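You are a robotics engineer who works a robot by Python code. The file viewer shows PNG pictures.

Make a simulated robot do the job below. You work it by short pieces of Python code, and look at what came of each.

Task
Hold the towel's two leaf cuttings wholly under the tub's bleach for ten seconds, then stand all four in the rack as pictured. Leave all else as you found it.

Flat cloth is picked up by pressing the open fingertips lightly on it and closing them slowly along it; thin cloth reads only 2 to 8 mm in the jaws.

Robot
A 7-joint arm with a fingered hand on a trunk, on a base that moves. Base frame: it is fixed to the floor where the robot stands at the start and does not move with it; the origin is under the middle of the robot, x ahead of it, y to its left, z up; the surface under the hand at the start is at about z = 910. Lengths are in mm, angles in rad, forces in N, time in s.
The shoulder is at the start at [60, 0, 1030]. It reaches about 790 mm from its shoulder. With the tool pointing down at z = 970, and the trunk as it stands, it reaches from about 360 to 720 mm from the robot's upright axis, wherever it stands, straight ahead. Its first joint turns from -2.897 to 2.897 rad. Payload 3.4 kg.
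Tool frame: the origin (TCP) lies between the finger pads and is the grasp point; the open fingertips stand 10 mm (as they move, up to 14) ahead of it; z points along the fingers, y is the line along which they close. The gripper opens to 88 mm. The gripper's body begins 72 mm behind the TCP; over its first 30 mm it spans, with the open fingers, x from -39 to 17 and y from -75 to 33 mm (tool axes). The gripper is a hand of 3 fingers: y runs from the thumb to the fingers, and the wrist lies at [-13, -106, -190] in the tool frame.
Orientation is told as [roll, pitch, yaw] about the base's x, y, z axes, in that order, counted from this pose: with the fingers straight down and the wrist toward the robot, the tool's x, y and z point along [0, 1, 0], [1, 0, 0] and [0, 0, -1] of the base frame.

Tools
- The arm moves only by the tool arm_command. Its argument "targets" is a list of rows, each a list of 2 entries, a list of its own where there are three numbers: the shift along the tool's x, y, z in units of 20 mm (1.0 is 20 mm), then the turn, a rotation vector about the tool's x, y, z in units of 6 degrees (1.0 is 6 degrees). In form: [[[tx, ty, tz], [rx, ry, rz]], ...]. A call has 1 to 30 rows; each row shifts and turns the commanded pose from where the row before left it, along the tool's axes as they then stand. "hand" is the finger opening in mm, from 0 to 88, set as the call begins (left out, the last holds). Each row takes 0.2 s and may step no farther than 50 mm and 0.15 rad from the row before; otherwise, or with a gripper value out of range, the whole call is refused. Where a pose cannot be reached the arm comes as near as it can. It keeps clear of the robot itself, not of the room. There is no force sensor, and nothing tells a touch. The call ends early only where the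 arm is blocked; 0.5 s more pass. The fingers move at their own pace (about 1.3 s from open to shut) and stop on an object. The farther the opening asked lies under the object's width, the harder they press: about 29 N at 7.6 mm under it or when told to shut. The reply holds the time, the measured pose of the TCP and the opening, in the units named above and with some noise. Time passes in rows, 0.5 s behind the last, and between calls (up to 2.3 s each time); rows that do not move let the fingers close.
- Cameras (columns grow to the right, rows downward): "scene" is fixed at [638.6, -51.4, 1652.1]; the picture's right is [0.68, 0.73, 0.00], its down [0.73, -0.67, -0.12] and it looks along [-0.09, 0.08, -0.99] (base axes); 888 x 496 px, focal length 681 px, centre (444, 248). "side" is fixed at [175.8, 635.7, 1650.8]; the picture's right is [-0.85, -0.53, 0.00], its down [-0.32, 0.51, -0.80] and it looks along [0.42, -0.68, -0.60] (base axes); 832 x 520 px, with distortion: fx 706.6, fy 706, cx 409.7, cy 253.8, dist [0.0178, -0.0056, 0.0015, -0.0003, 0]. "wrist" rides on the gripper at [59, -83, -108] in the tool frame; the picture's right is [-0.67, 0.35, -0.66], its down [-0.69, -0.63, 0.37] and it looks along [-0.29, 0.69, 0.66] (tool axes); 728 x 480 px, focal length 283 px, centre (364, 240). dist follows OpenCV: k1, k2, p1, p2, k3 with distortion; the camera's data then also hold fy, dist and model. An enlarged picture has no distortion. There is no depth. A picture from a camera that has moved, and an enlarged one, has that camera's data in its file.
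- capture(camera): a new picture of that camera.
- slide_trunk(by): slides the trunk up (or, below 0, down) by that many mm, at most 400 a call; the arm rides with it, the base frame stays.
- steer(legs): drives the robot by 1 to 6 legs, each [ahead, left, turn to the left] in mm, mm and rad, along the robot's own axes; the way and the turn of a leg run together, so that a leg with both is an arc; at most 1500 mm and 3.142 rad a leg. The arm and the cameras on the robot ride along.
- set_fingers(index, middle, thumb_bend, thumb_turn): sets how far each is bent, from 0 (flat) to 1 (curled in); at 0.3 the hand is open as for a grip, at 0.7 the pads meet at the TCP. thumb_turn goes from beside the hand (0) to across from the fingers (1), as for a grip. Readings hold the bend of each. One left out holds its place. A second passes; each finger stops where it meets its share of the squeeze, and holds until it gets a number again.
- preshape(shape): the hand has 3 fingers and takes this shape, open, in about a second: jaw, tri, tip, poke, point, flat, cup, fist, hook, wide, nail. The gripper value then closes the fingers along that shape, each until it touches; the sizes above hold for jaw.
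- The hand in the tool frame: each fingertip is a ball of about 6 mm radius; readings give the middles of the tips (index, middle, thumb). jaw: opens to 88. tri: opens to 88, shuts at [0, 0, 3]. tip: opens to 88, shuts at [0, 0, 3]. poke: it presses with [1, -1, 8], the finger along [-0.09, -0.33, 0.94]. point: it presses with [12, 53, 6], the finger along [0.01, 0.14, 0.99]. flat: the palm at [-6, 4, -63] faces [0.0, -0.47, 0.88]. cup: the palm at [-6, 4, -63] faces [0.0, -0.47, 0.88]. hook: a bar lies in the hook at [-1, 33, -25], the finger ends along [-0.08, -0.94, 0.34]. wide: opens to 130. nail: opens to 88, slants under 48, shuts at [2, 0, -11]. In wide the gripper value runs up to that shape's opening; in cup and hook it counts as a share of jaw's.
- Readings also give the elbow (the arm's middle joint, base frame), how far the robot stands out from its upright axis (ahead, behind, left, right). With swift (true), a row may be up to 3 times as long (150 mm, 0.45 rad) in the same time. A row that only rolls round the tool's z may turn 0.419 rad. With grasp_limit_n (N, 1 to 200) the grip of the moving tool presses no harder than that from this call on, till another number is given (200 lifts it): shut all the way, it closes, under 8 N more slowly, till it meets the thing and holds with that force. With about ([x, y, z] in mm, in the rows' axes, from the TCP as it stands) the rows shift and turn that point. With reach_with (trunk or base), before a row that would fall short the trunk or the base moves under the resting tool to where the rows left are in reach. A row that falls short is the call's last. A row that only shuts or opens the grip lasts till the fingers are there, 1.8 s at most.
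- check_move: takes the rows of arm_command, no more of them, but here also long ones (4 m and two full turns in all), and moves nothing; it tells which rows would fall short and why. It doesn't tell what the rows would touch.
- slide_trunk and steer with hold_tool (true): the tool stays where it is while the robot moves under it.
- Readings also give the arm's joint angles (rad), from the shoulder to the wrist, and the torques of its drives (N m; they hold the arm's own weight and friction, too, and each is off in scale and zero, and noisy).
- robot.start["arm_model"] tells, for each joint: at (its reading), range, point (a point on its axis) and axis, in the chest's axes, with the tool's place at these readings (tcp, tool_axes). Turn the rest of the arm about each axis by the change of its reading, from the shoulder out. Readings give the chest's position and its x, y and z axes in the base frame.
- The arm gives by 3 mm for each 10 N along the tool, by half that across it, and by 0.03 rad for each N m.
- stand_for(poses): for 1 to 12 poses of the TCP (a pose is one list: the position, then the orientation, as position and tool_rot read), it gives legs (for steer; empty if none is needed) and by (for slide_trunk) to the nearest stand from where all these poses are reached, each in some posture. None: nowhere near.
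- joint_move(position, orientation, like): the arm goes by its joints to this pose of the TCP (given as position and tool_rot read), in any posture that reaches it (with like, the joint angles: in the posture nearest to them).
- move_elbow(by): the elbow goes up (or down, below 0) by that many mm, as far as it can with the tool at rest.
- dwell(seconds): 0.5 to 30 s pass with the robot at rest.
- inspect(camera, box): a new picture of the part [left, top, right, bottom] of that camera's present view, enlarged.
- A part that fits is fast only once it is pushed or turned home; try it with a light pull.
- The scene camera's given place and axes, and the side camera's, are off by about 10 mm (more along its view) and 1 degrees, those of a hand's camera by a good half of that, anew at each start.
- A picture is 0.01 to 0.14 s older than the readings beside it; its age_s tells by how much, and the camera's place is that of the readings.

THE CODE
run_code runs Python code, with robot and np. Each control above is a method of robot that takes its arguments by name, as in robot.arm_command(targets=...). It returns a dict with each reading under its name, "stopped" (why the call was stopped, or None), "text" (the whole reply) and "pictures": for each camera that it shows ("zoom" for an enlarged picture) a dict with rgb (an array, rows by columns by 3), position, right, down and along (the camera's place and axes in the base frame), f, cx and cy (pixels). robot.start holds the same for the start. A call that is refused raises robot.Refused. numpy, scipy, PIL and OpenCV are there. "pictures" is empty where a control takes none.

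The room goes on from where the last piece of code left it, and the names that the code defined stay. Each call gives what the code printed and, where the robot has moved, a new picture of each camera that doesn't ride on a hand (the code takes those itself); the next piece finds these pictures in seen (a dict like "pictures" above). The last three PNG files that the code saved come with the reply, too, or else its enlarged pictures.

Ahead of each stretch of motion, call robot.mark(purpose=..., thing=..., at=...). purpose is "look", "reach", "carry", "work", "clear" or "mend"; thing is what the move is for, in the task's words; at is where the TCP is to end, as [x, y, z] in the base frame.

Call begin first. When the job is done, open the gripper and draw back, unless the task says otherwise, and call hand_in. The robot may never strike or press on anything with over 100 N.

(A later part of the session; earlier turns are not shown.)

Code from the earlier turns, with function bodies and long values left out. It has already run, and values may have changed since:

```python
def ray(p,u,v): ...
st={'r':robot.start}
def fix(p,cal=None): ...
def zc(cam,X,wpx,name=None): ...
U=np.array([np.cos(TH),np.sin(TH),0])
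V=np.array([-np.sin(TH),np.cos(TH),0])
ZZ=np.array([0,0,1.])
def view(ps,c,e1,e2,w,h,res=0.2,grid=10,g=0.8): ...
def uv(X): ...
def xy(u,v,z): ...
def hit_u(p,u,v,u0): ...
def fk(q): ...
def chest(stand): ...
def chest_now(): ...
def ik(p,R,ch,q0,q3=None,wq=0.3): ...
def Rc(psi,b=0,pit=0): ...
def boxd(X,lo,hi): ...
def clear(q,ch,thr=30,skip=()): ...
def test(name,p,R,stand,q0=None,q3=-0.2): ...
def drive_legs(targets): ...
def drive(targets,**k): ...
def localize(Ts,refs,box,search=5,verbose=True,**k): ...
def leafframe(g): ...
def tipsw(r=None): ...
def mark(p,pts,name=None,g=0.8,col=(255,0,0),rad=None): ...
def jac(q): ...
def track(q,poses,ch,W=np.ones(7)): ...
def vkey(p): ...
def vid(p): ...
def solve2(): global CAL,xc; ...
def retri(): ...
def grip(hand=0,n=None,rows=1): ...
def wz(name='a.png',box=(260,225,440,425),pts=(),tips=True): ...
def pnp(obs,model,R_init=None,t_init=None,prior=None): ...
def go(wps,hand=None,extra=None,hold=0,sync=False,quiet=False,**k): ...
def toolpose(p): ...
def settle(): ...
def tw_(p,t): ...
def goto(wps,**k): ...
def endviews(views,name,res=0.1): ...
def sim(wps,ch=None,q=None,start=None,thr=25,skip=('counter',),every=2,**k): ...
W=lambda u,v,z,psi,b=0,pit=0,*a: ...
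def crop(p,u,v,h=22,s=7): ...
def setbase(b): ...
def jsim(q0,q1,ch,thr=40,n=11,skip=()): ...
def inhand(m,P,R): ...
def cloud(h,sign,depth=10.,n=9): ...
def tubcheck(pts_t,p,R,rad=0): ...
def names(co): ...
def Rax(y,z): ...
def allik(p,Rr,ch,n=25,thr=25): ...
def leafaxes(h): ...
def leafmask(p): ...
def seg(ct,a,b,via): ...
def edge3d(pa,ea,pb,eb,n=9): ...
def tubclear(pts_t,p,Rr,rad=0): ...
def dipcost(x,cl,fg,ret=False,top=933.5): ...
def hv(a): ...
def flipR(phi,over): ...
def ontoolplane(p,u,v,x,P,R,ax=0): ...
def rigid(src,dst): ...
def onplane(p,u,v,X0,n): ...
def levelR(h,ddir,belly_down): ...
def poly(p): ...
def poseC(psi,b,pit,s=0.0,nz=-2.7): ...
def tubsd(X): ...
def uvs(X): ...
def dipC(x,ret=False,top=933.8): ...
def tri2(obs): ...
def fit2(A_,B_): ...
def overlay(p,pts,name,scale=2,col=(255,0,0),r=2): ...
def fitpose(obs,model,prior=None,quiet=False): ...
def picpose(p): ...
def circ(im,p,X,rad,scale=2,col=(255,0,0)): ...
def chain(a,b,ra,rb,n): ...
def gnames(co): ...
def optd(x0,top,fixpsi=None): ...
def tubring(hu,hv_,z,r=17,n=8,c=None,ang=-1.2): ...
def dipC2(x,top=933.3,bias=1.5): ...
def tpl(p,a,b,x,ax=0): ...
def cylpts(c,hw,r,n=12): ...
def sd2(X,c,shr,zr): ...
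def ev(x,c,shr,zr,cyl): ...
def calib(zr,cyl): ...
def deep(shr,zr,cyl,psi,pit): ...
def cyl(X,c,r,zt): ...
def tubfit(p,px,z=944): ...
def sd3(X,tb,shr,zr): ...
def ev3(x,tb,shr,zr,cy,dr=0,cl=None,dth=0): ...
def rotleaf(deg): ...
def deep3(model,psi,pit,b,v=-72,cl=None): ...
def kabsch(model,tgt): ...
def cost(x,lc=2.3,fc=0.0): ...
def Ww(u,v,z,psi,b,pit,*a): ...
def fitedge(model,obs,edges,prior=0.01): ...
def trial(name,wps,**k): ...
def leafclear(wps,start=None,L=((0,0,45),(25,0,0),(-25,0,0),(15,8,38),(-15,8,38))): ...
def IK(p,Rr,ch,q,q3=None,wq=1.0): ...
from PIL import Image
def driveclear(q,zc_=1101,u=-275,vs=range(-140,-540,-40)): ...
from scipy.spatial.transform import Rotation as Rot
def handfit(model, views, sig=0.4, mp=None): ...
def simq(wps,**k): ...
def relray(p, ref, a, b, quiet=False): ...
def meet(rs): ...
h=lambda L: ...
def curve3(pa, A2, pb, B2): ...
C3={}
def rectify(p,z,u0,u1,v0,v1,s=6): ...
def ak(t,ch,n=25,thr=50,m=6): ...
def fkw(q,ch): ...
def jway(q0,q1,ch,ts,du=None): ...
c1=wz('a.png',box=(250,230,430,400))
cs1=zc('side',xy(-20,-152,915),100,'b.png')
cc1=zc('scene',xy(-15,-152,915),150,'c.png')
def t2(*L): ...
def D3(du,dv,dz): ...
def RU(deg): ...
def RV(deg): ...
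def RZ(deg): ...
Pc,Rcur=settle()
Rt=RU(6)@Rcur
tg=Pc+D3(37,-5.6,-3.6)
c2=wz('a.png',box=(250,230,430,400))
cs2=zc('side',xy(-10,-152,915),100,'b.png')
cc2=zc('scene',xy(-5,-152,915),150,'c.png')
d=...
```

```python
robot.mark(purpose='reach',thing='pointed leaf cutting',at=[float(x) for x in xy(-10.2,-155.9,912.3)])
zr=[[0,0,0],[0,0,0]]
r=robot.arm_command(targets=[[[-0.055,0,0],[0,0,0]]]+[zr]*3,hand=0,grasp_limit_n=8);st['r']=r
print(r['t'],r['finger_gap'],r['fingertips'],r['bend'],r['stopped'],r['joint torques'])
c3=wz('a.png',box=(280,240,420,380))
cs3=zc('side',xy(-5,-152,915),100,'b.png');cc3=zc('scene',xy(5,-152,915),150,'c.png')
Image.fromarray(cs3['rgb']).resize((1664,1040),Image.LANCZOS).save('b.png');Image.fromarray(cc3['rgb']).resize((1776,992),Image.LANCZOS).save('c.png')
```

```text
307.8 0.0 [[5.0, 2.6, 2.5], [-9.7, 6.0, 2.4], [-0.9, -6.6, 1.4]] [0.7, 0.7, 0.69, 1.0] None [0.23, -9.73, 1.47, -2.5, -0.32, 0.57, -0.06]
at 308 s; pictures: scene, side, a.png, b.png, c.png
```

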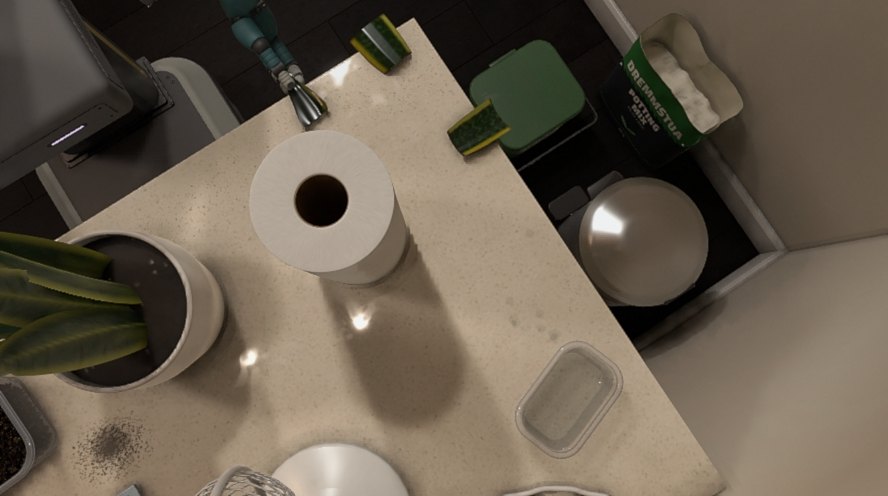

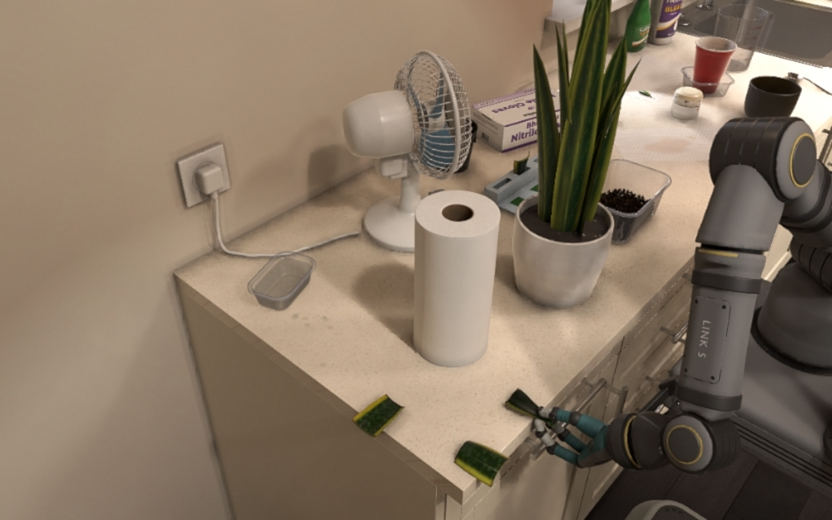

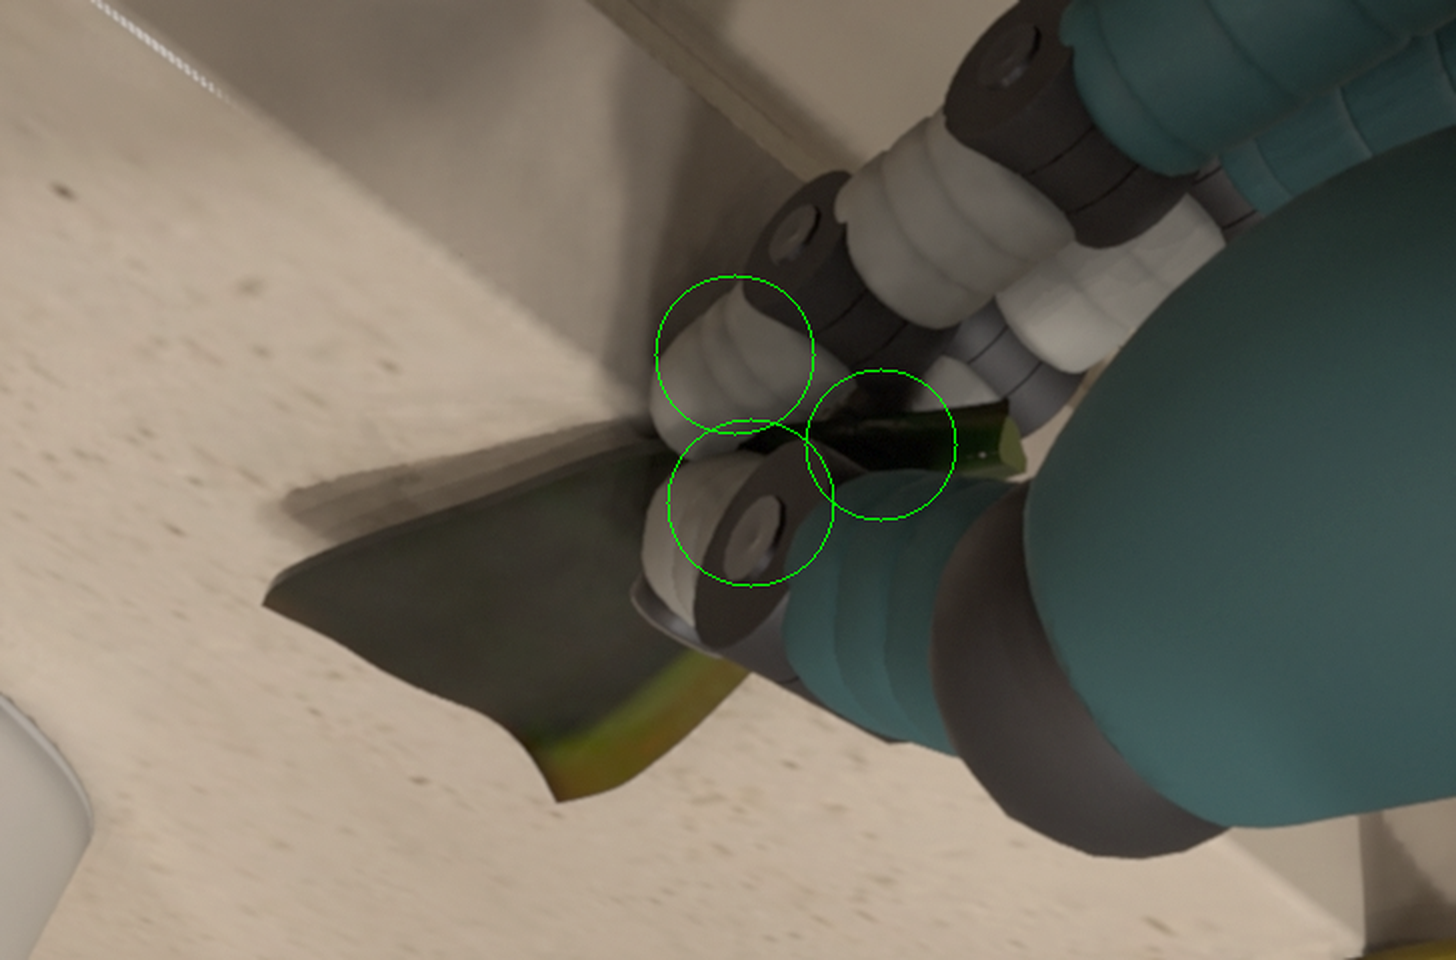

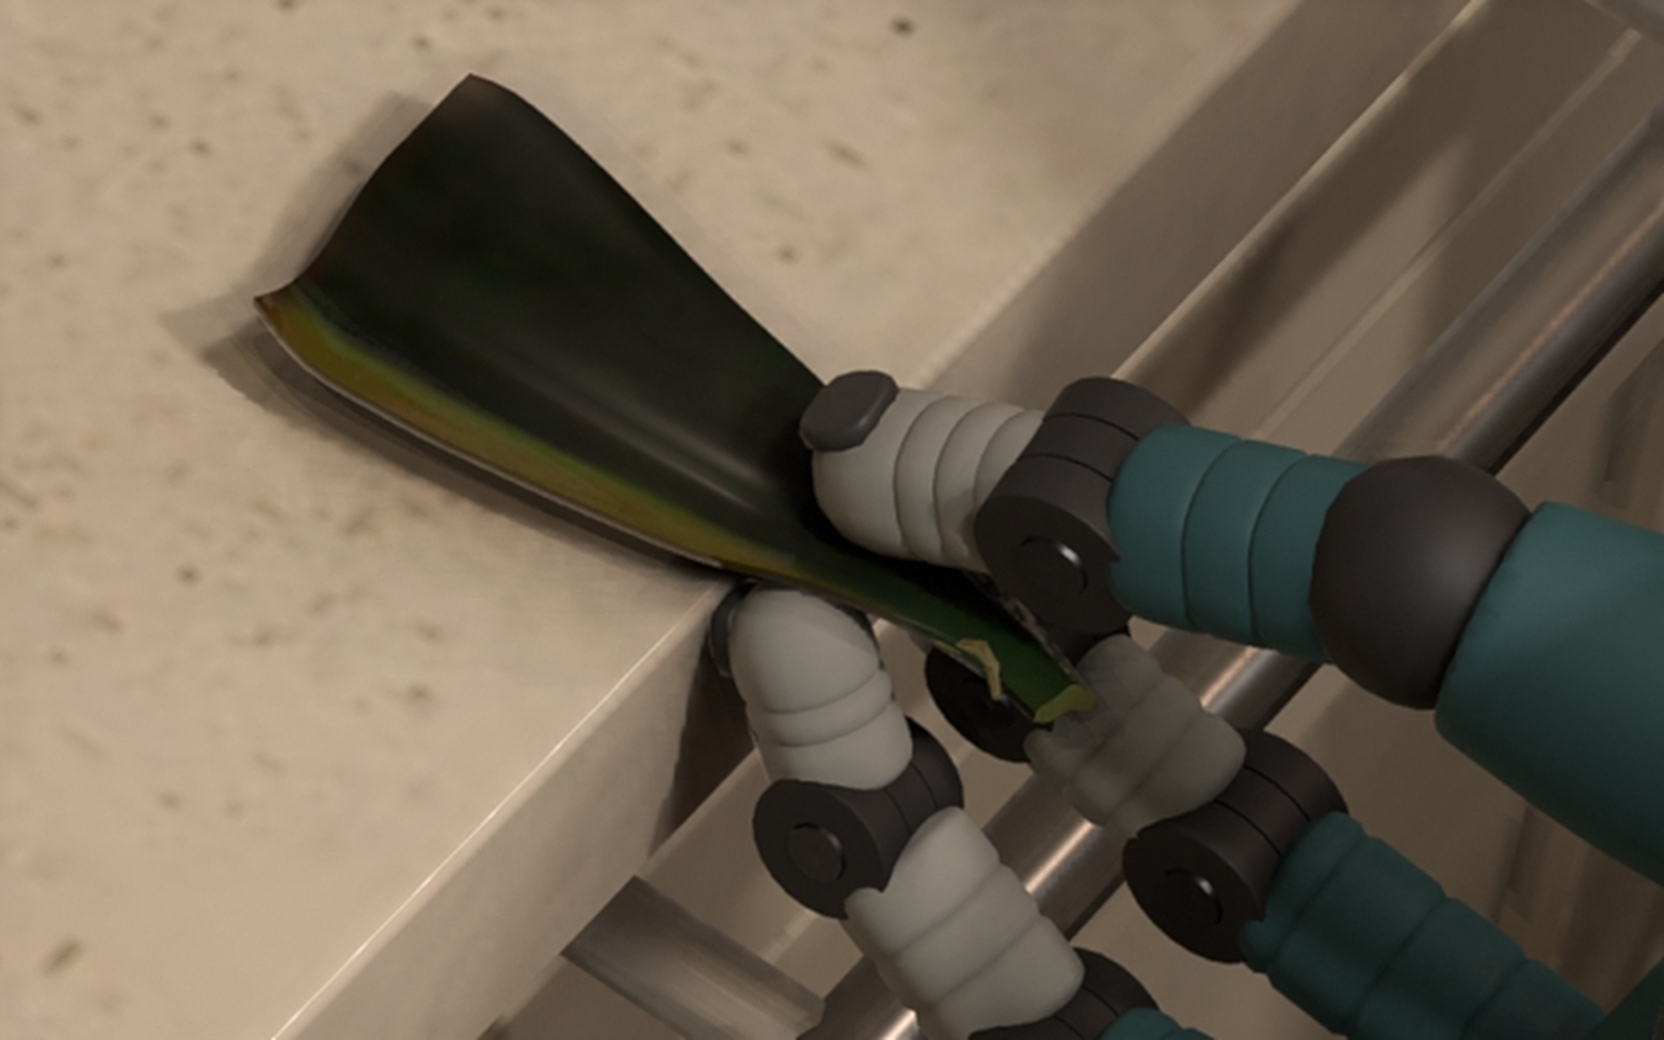

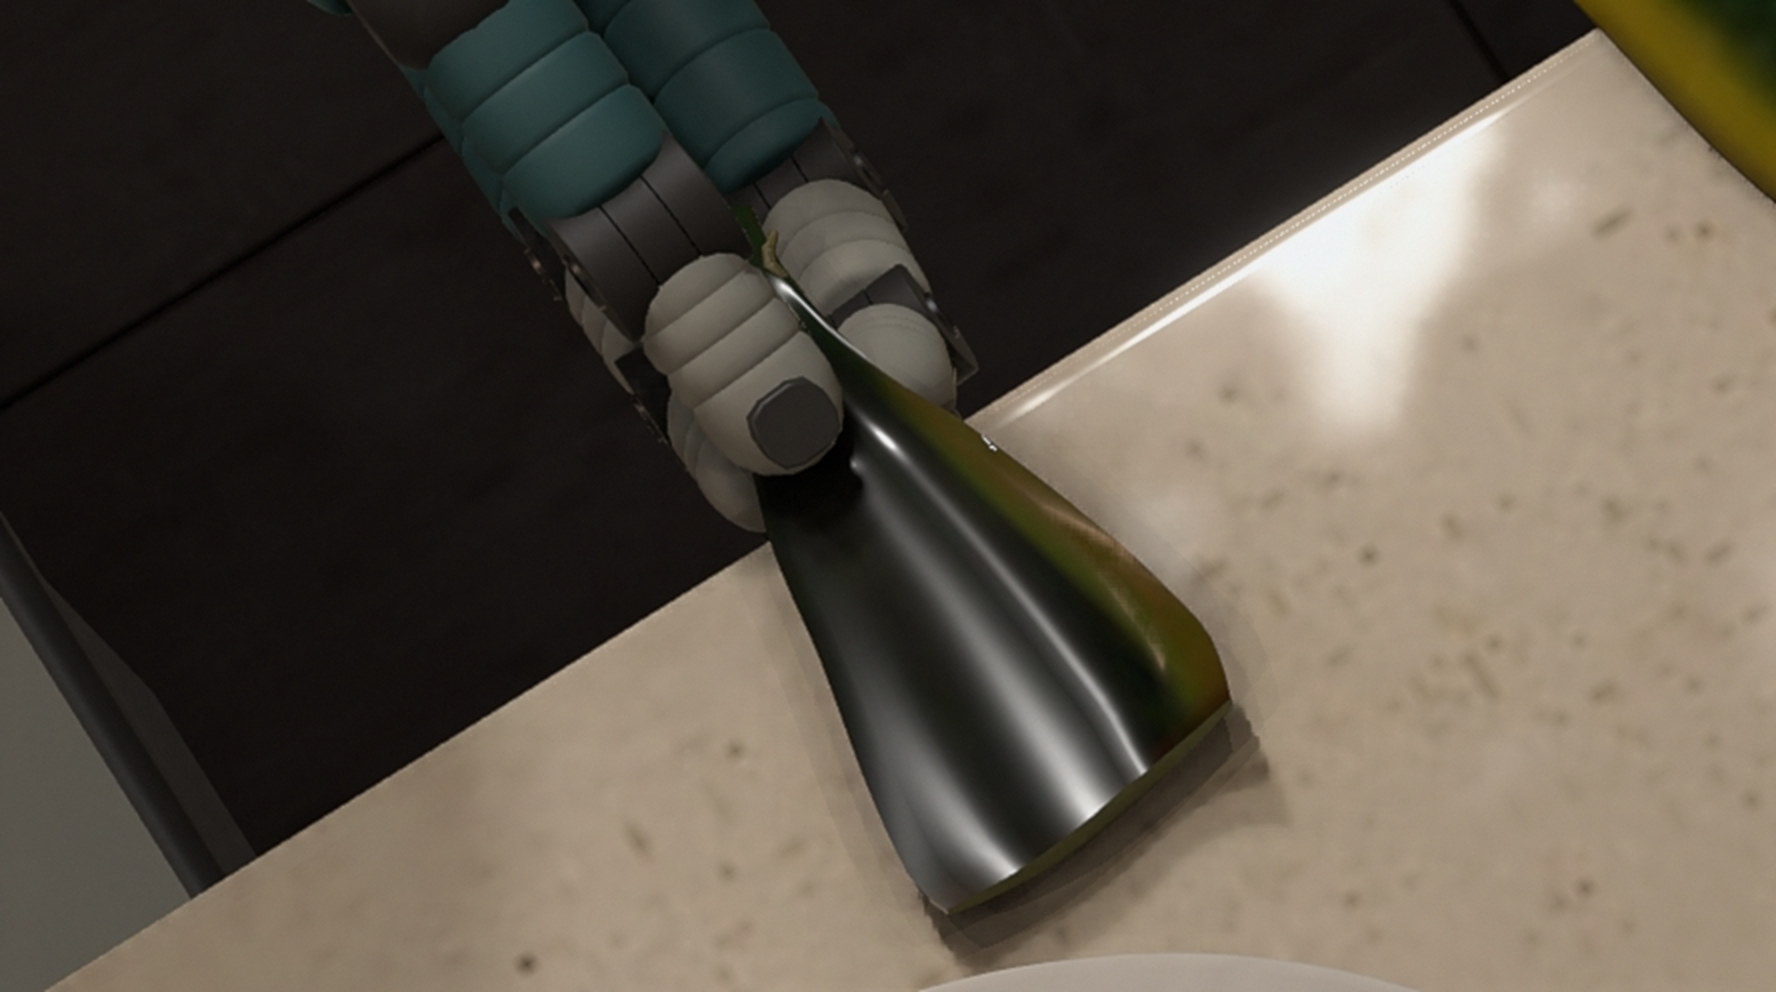

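```python
Pc,Rcur=settle()
tg=Pc+D3(0,-6,38)
robot.mark(purpose='carry',thing='pointed leaf cutting',at=[float(x) for x in tg])
r=goto([(Pc+D3(-1,0,12),Rcur,8),(tg,Rcur,14)])
c4=wz('a.png',box=(280,240,420,380))
P4,R4=toolpose(c4)
cs4=zc('side',P4+D3(15,0,0),100,'b.png');cc4=zc('scene',P4+D3(20,0,0),150,'c.png')
Image.fromarray(cs4['rgb']).resize((1664,1040),Image.LANCZOS).save('b.png');Image.fromarray(cc4['rgb']).resize((1776,992),Image.LANCZOS).save('c.png')
print(st['r']['fingertips'])
```

```text
t 309.3 stopped None gap 0.2 q [-0.941, 0.616, 0.63, 2.082, -1.518, 1.21, -0.503] 
 uv [  -8.4 -162.5  951.9] err [ 0.5 -1.9  0.7] rot err [0.  0.1 0. ] elbow [-132. -361. 1299.] 
 tips [[-4.8, -166.8, 948.9], [-6.2, -152.3, 946.9], [-6.8, -162.3, 958.5]] tq [0.0, -9.02, 1.56, -3.02, -0.28, 0.51, -0.09]
[[4.5, 2.4, 3.7], [-9.7, 6.0, 2.4], [-0.9, -6.6, 1.4]]
at 309 s; pictures: scene, side, a.png, b.png, c.png
```

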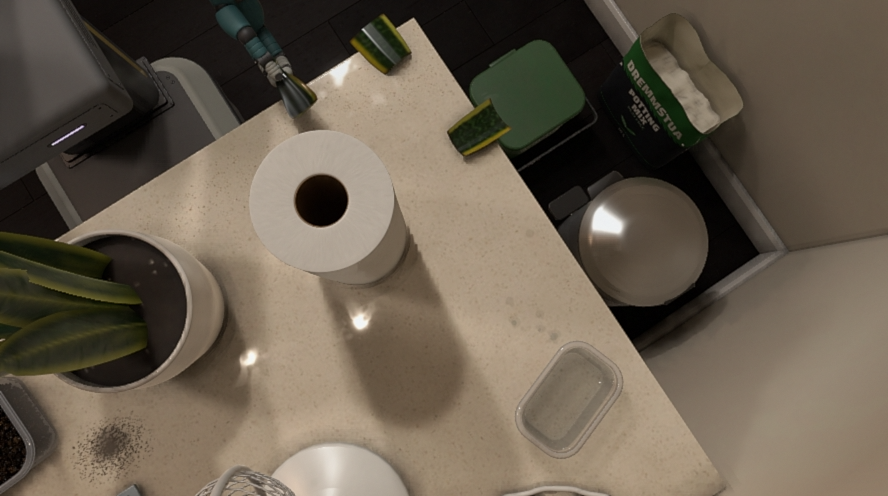

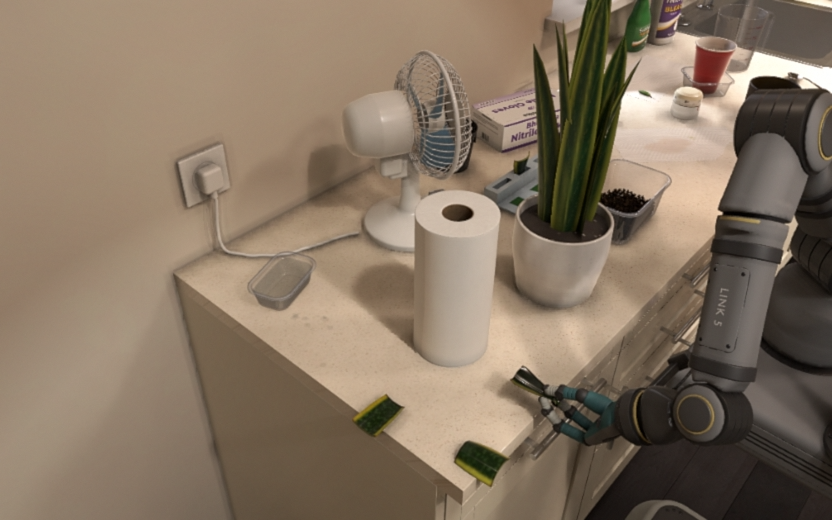

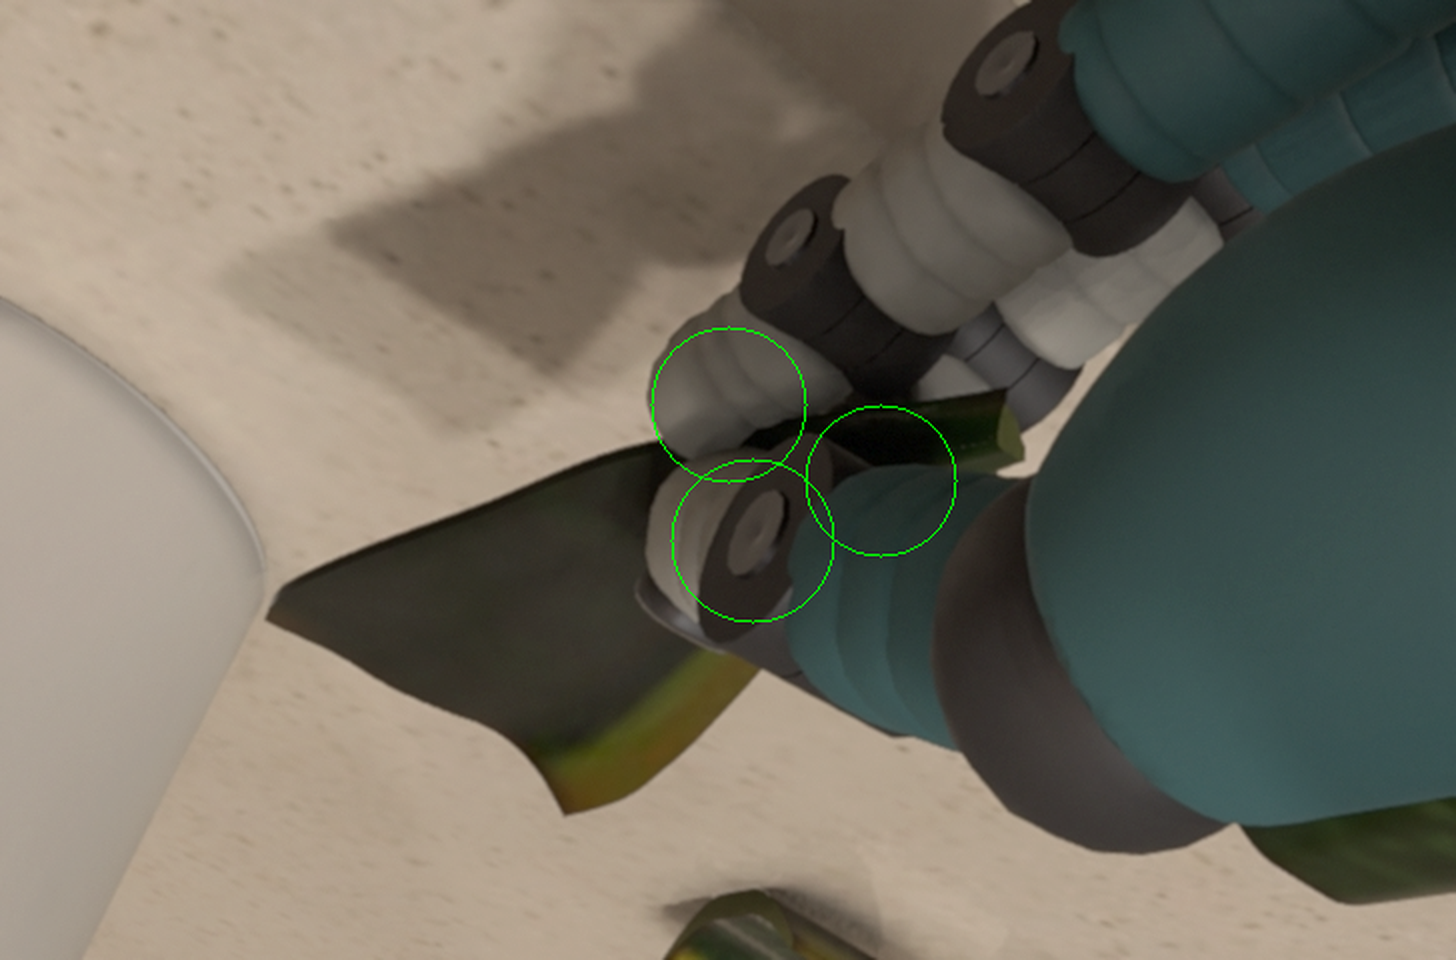

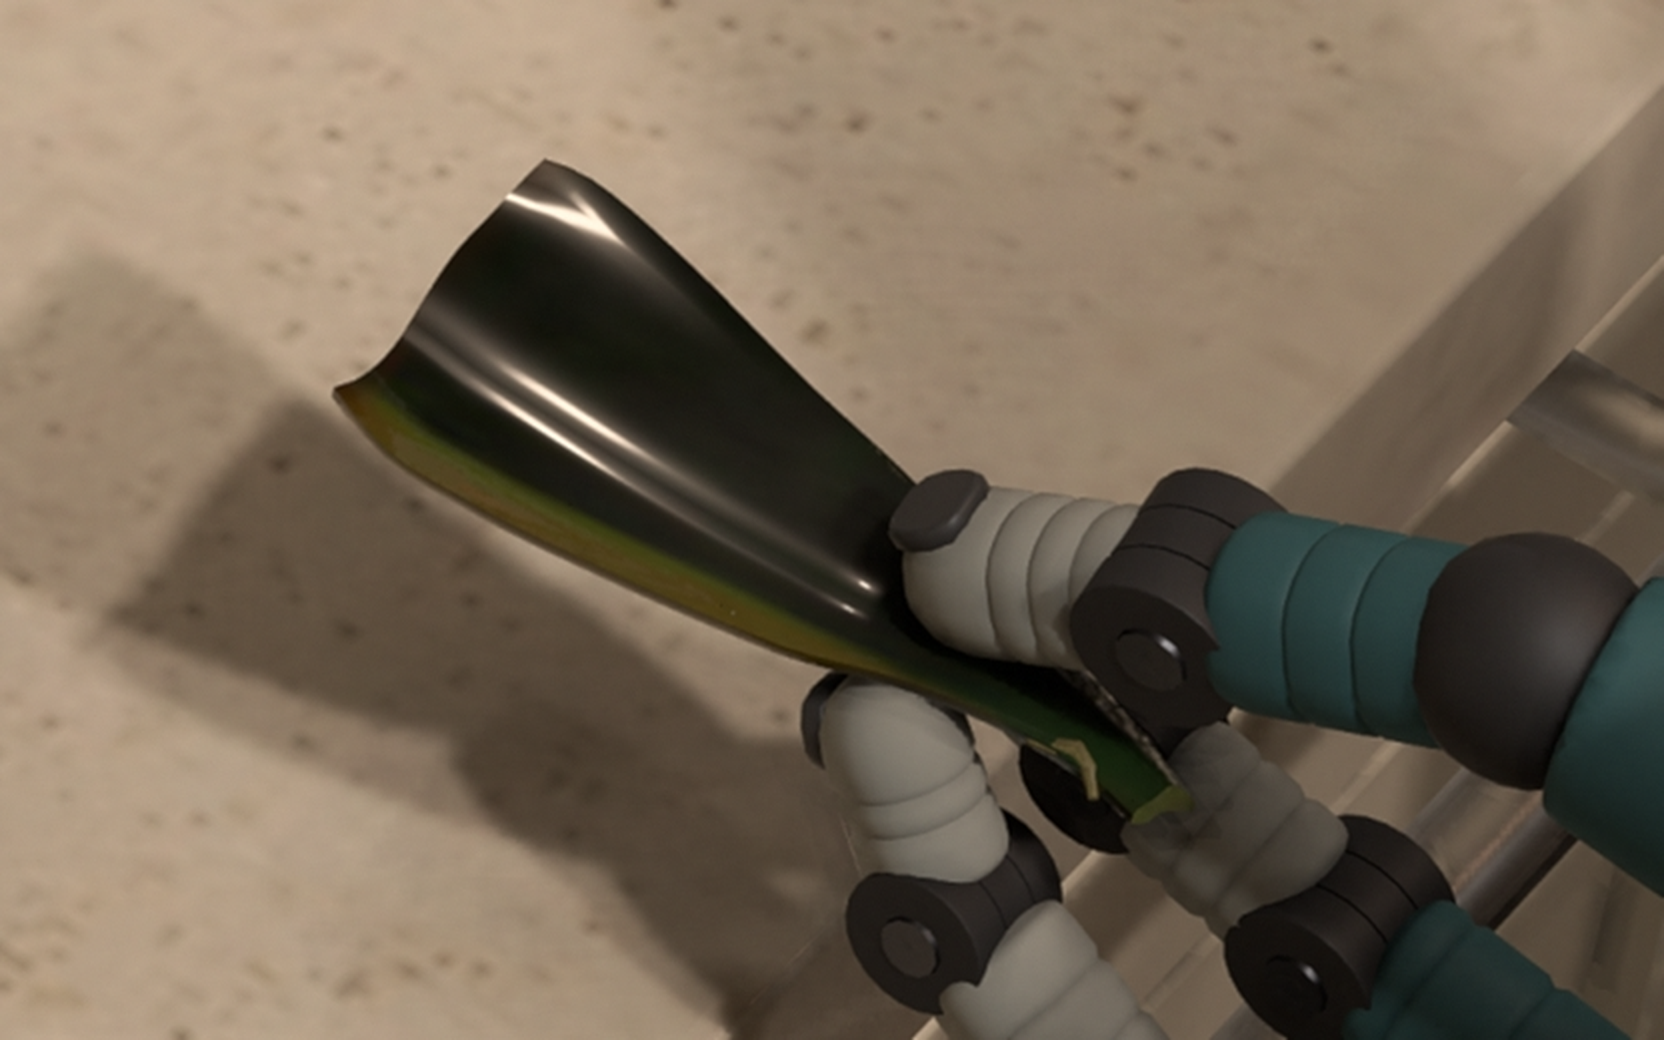

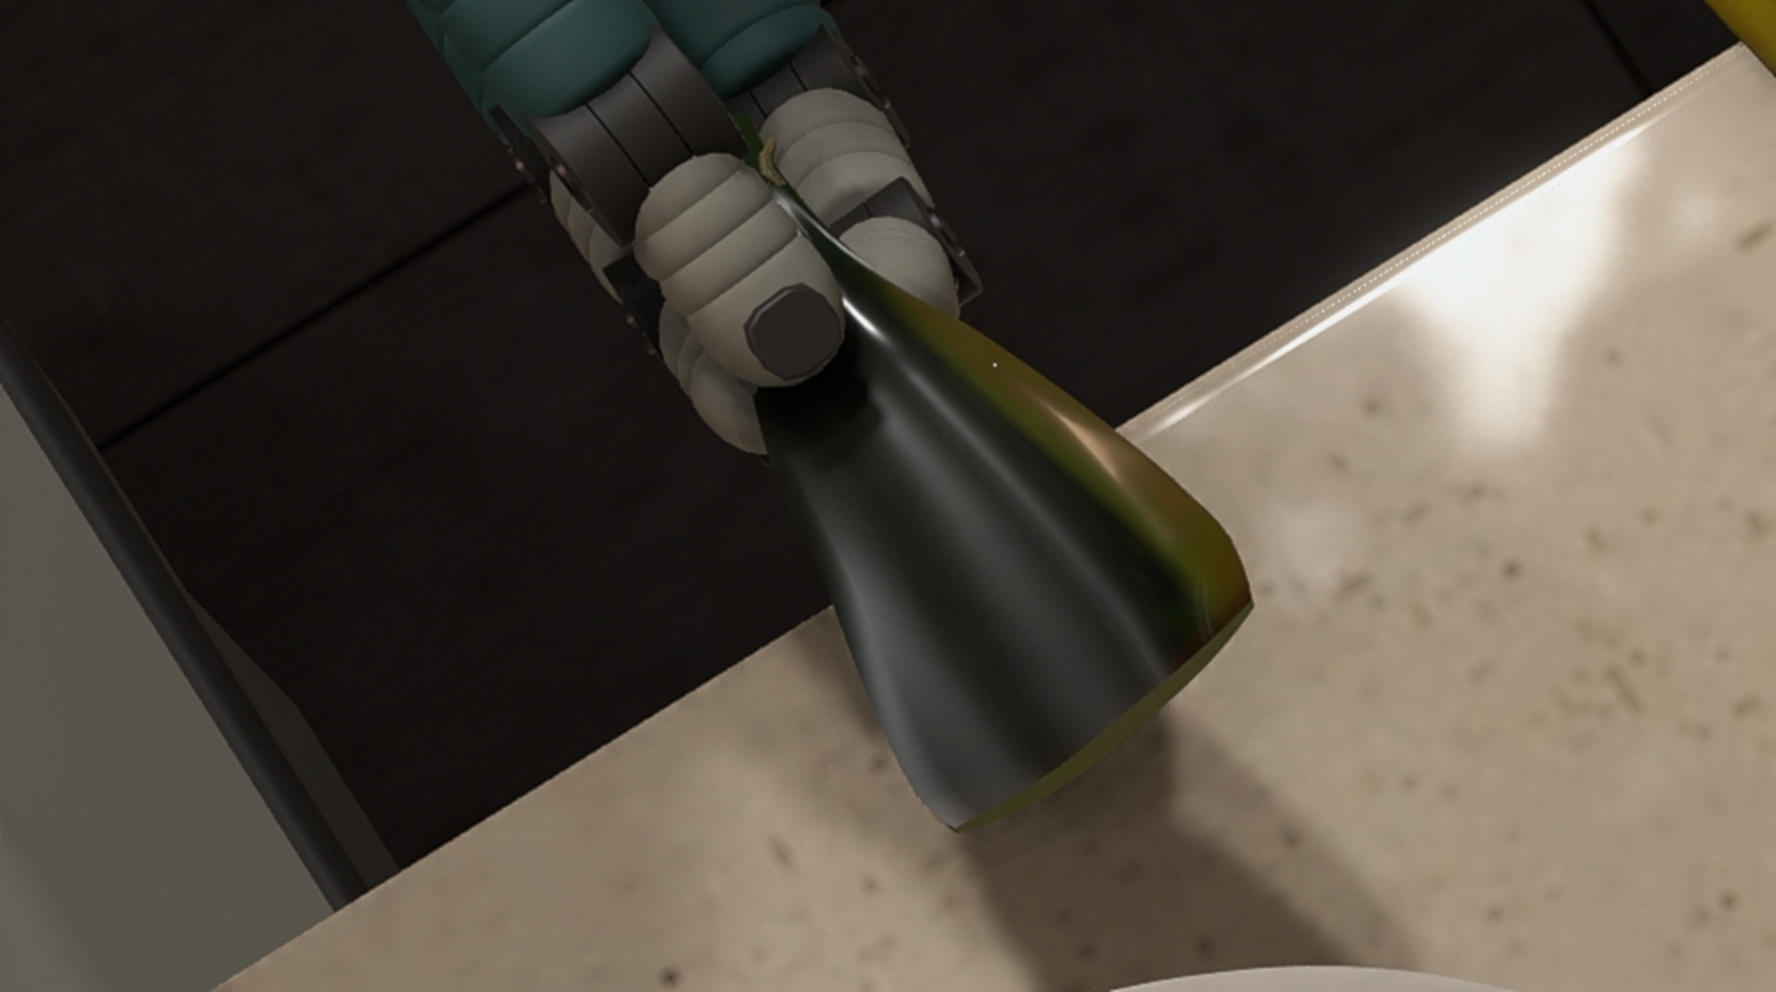

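```python
r=robot.dwell(seconds=1.5);st['r']=r;print(r['fingertips'])
c5=wz('a.png',box=(280,240,420,380),tips=False)
Pg_,Rg_=toolpose(c2)
CH0={k:Rg_.T@(v-Pg_) for k,v in C3.items()}
views=[(cc4,P4,R4,1.5,h([('bL',1253,603),('bR',957,832),('nub',771,140)])),
(cs4,P4,R4,1.5,h([('bL',335,390),('bR',546,160),('nub',1093,797),('tR',1194,806),('tL',1134,822)])),
(c4,P4,R4,0.3,h([('bL',566,815),('bR',266,619),('tR',1006,390)]))]
CH=handfit(CH0,views)
for k in ['bL','bR','tR','tL','L7','R7','L5','R5','L3','R3','L2','R2']: print(k,np.round(CH0[k],1),np.round(CH[k],1))
```

```text
[[4.5, 2.4, 3.7], [-9.7, 6.0, 2.4], [-0.9, -6.6, 1.4]]
res [-0.2, 0.1, 0.1, -0.1, 0.0, -0.0, -0.0, -0.1, 0.3, 0.2, 0.3, 0.2, -0.3, -0.1, -0.2, -0.2, -0.0, -0.0, 0.2, 0.5, -0.0, 0.0, 0.1, 0.1, -0.2, -0.0, -0.1, 0.1, 0.0, -0.1, -0.0, 0.1, -0.0, -0.1]
shift [ 0.3 -1.9 -0.3] rot [ 7.7 -0.2 -4.2] offs [-0.1 -0.3  0.9  1.9 -0.1  0.1]
sd [0.5 0.5 0.7] [0.3 0.3 0.8]
bL [-23.1  -4.5  50.6] [-23.2  -9.4  49.7]
bR [10.2 -3.6 53.6] [ 10.  -11.4  52.7]
tR [ -3.3  -0.2 -19.5] [ -2.5   2.6 -19.3]
tL [ -8.4  -0.6 -17. ] [ -7.7   2.3 -16.8]
L7 [-24.3  -3.9  43.9] [-24.4  -7.9  43.1]
R7 [11.5 -3.3 45.3] [ 11.4 -10.1  44.5]
L5 [-20.5  -2.4  27. ] [-20.3  -4.4  26.5]
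R5 [ 8.5 -2.3 27.6] [ 8.7 -6.6 27.1]
L3 [-15.   -0.6  12.3] [-14.6  -1.1  12.2]
R3 [ 6.5 -0.3 11.4] [ 7.  -2.3 11.4]
L2 [-10.9  -0.2   4.2] [-10.3   0.1   4.3]
R2 [ 3.8 -0.4  2.4] [ 4.3 -0.9  2.5]
at 311 s; pictures: scene, side, a.png
```

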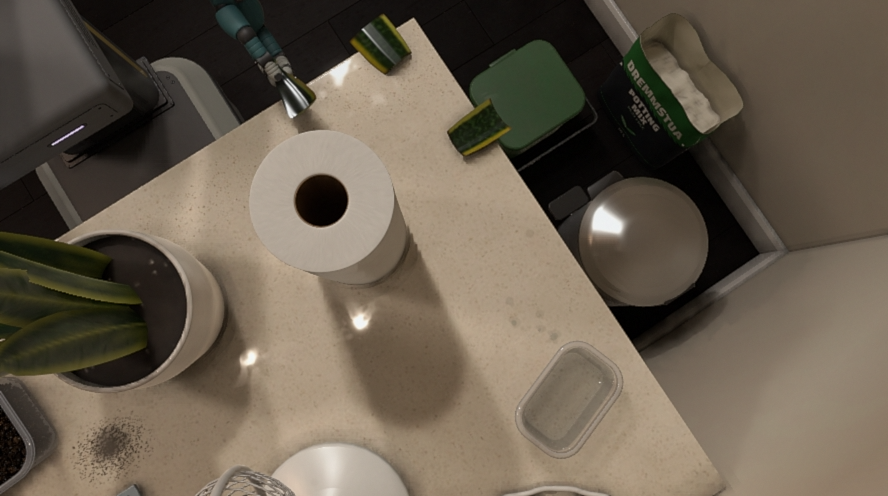

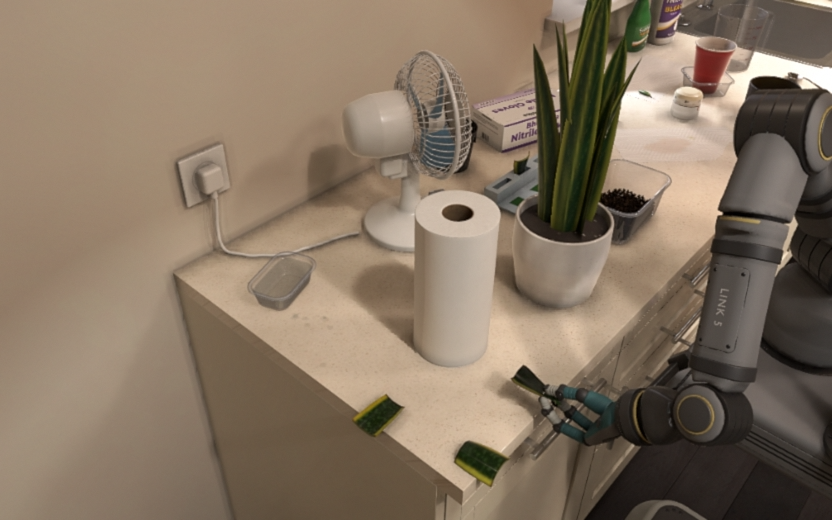

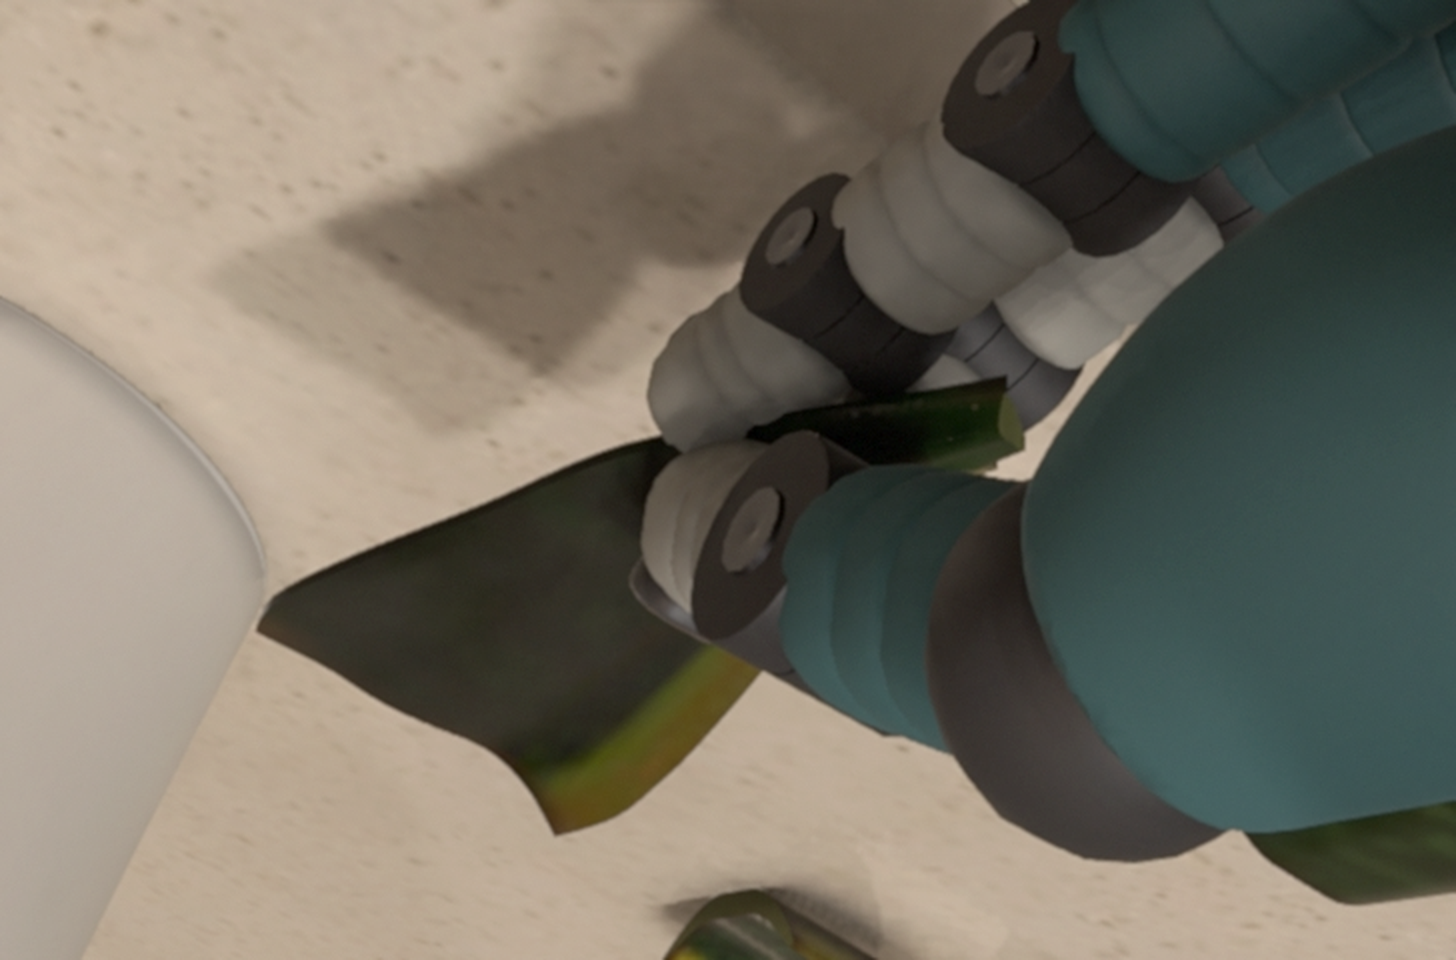

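```python
cs5=zc('side',P4+D3(15,0,0),100,'b.png');cc5=zc('scene',P4+D3(20,0,0),150,'c.png')
Image.fromarray(cs5['rgb']).resize((1664,1040),Image.LANCZOS).save('b.png');Image.fromarray(cc5['rgb']).resize((1776,992),Image.LANCZOS).save('c.png')
```

```text
at 311 s; pictures: b.png, c.png
```

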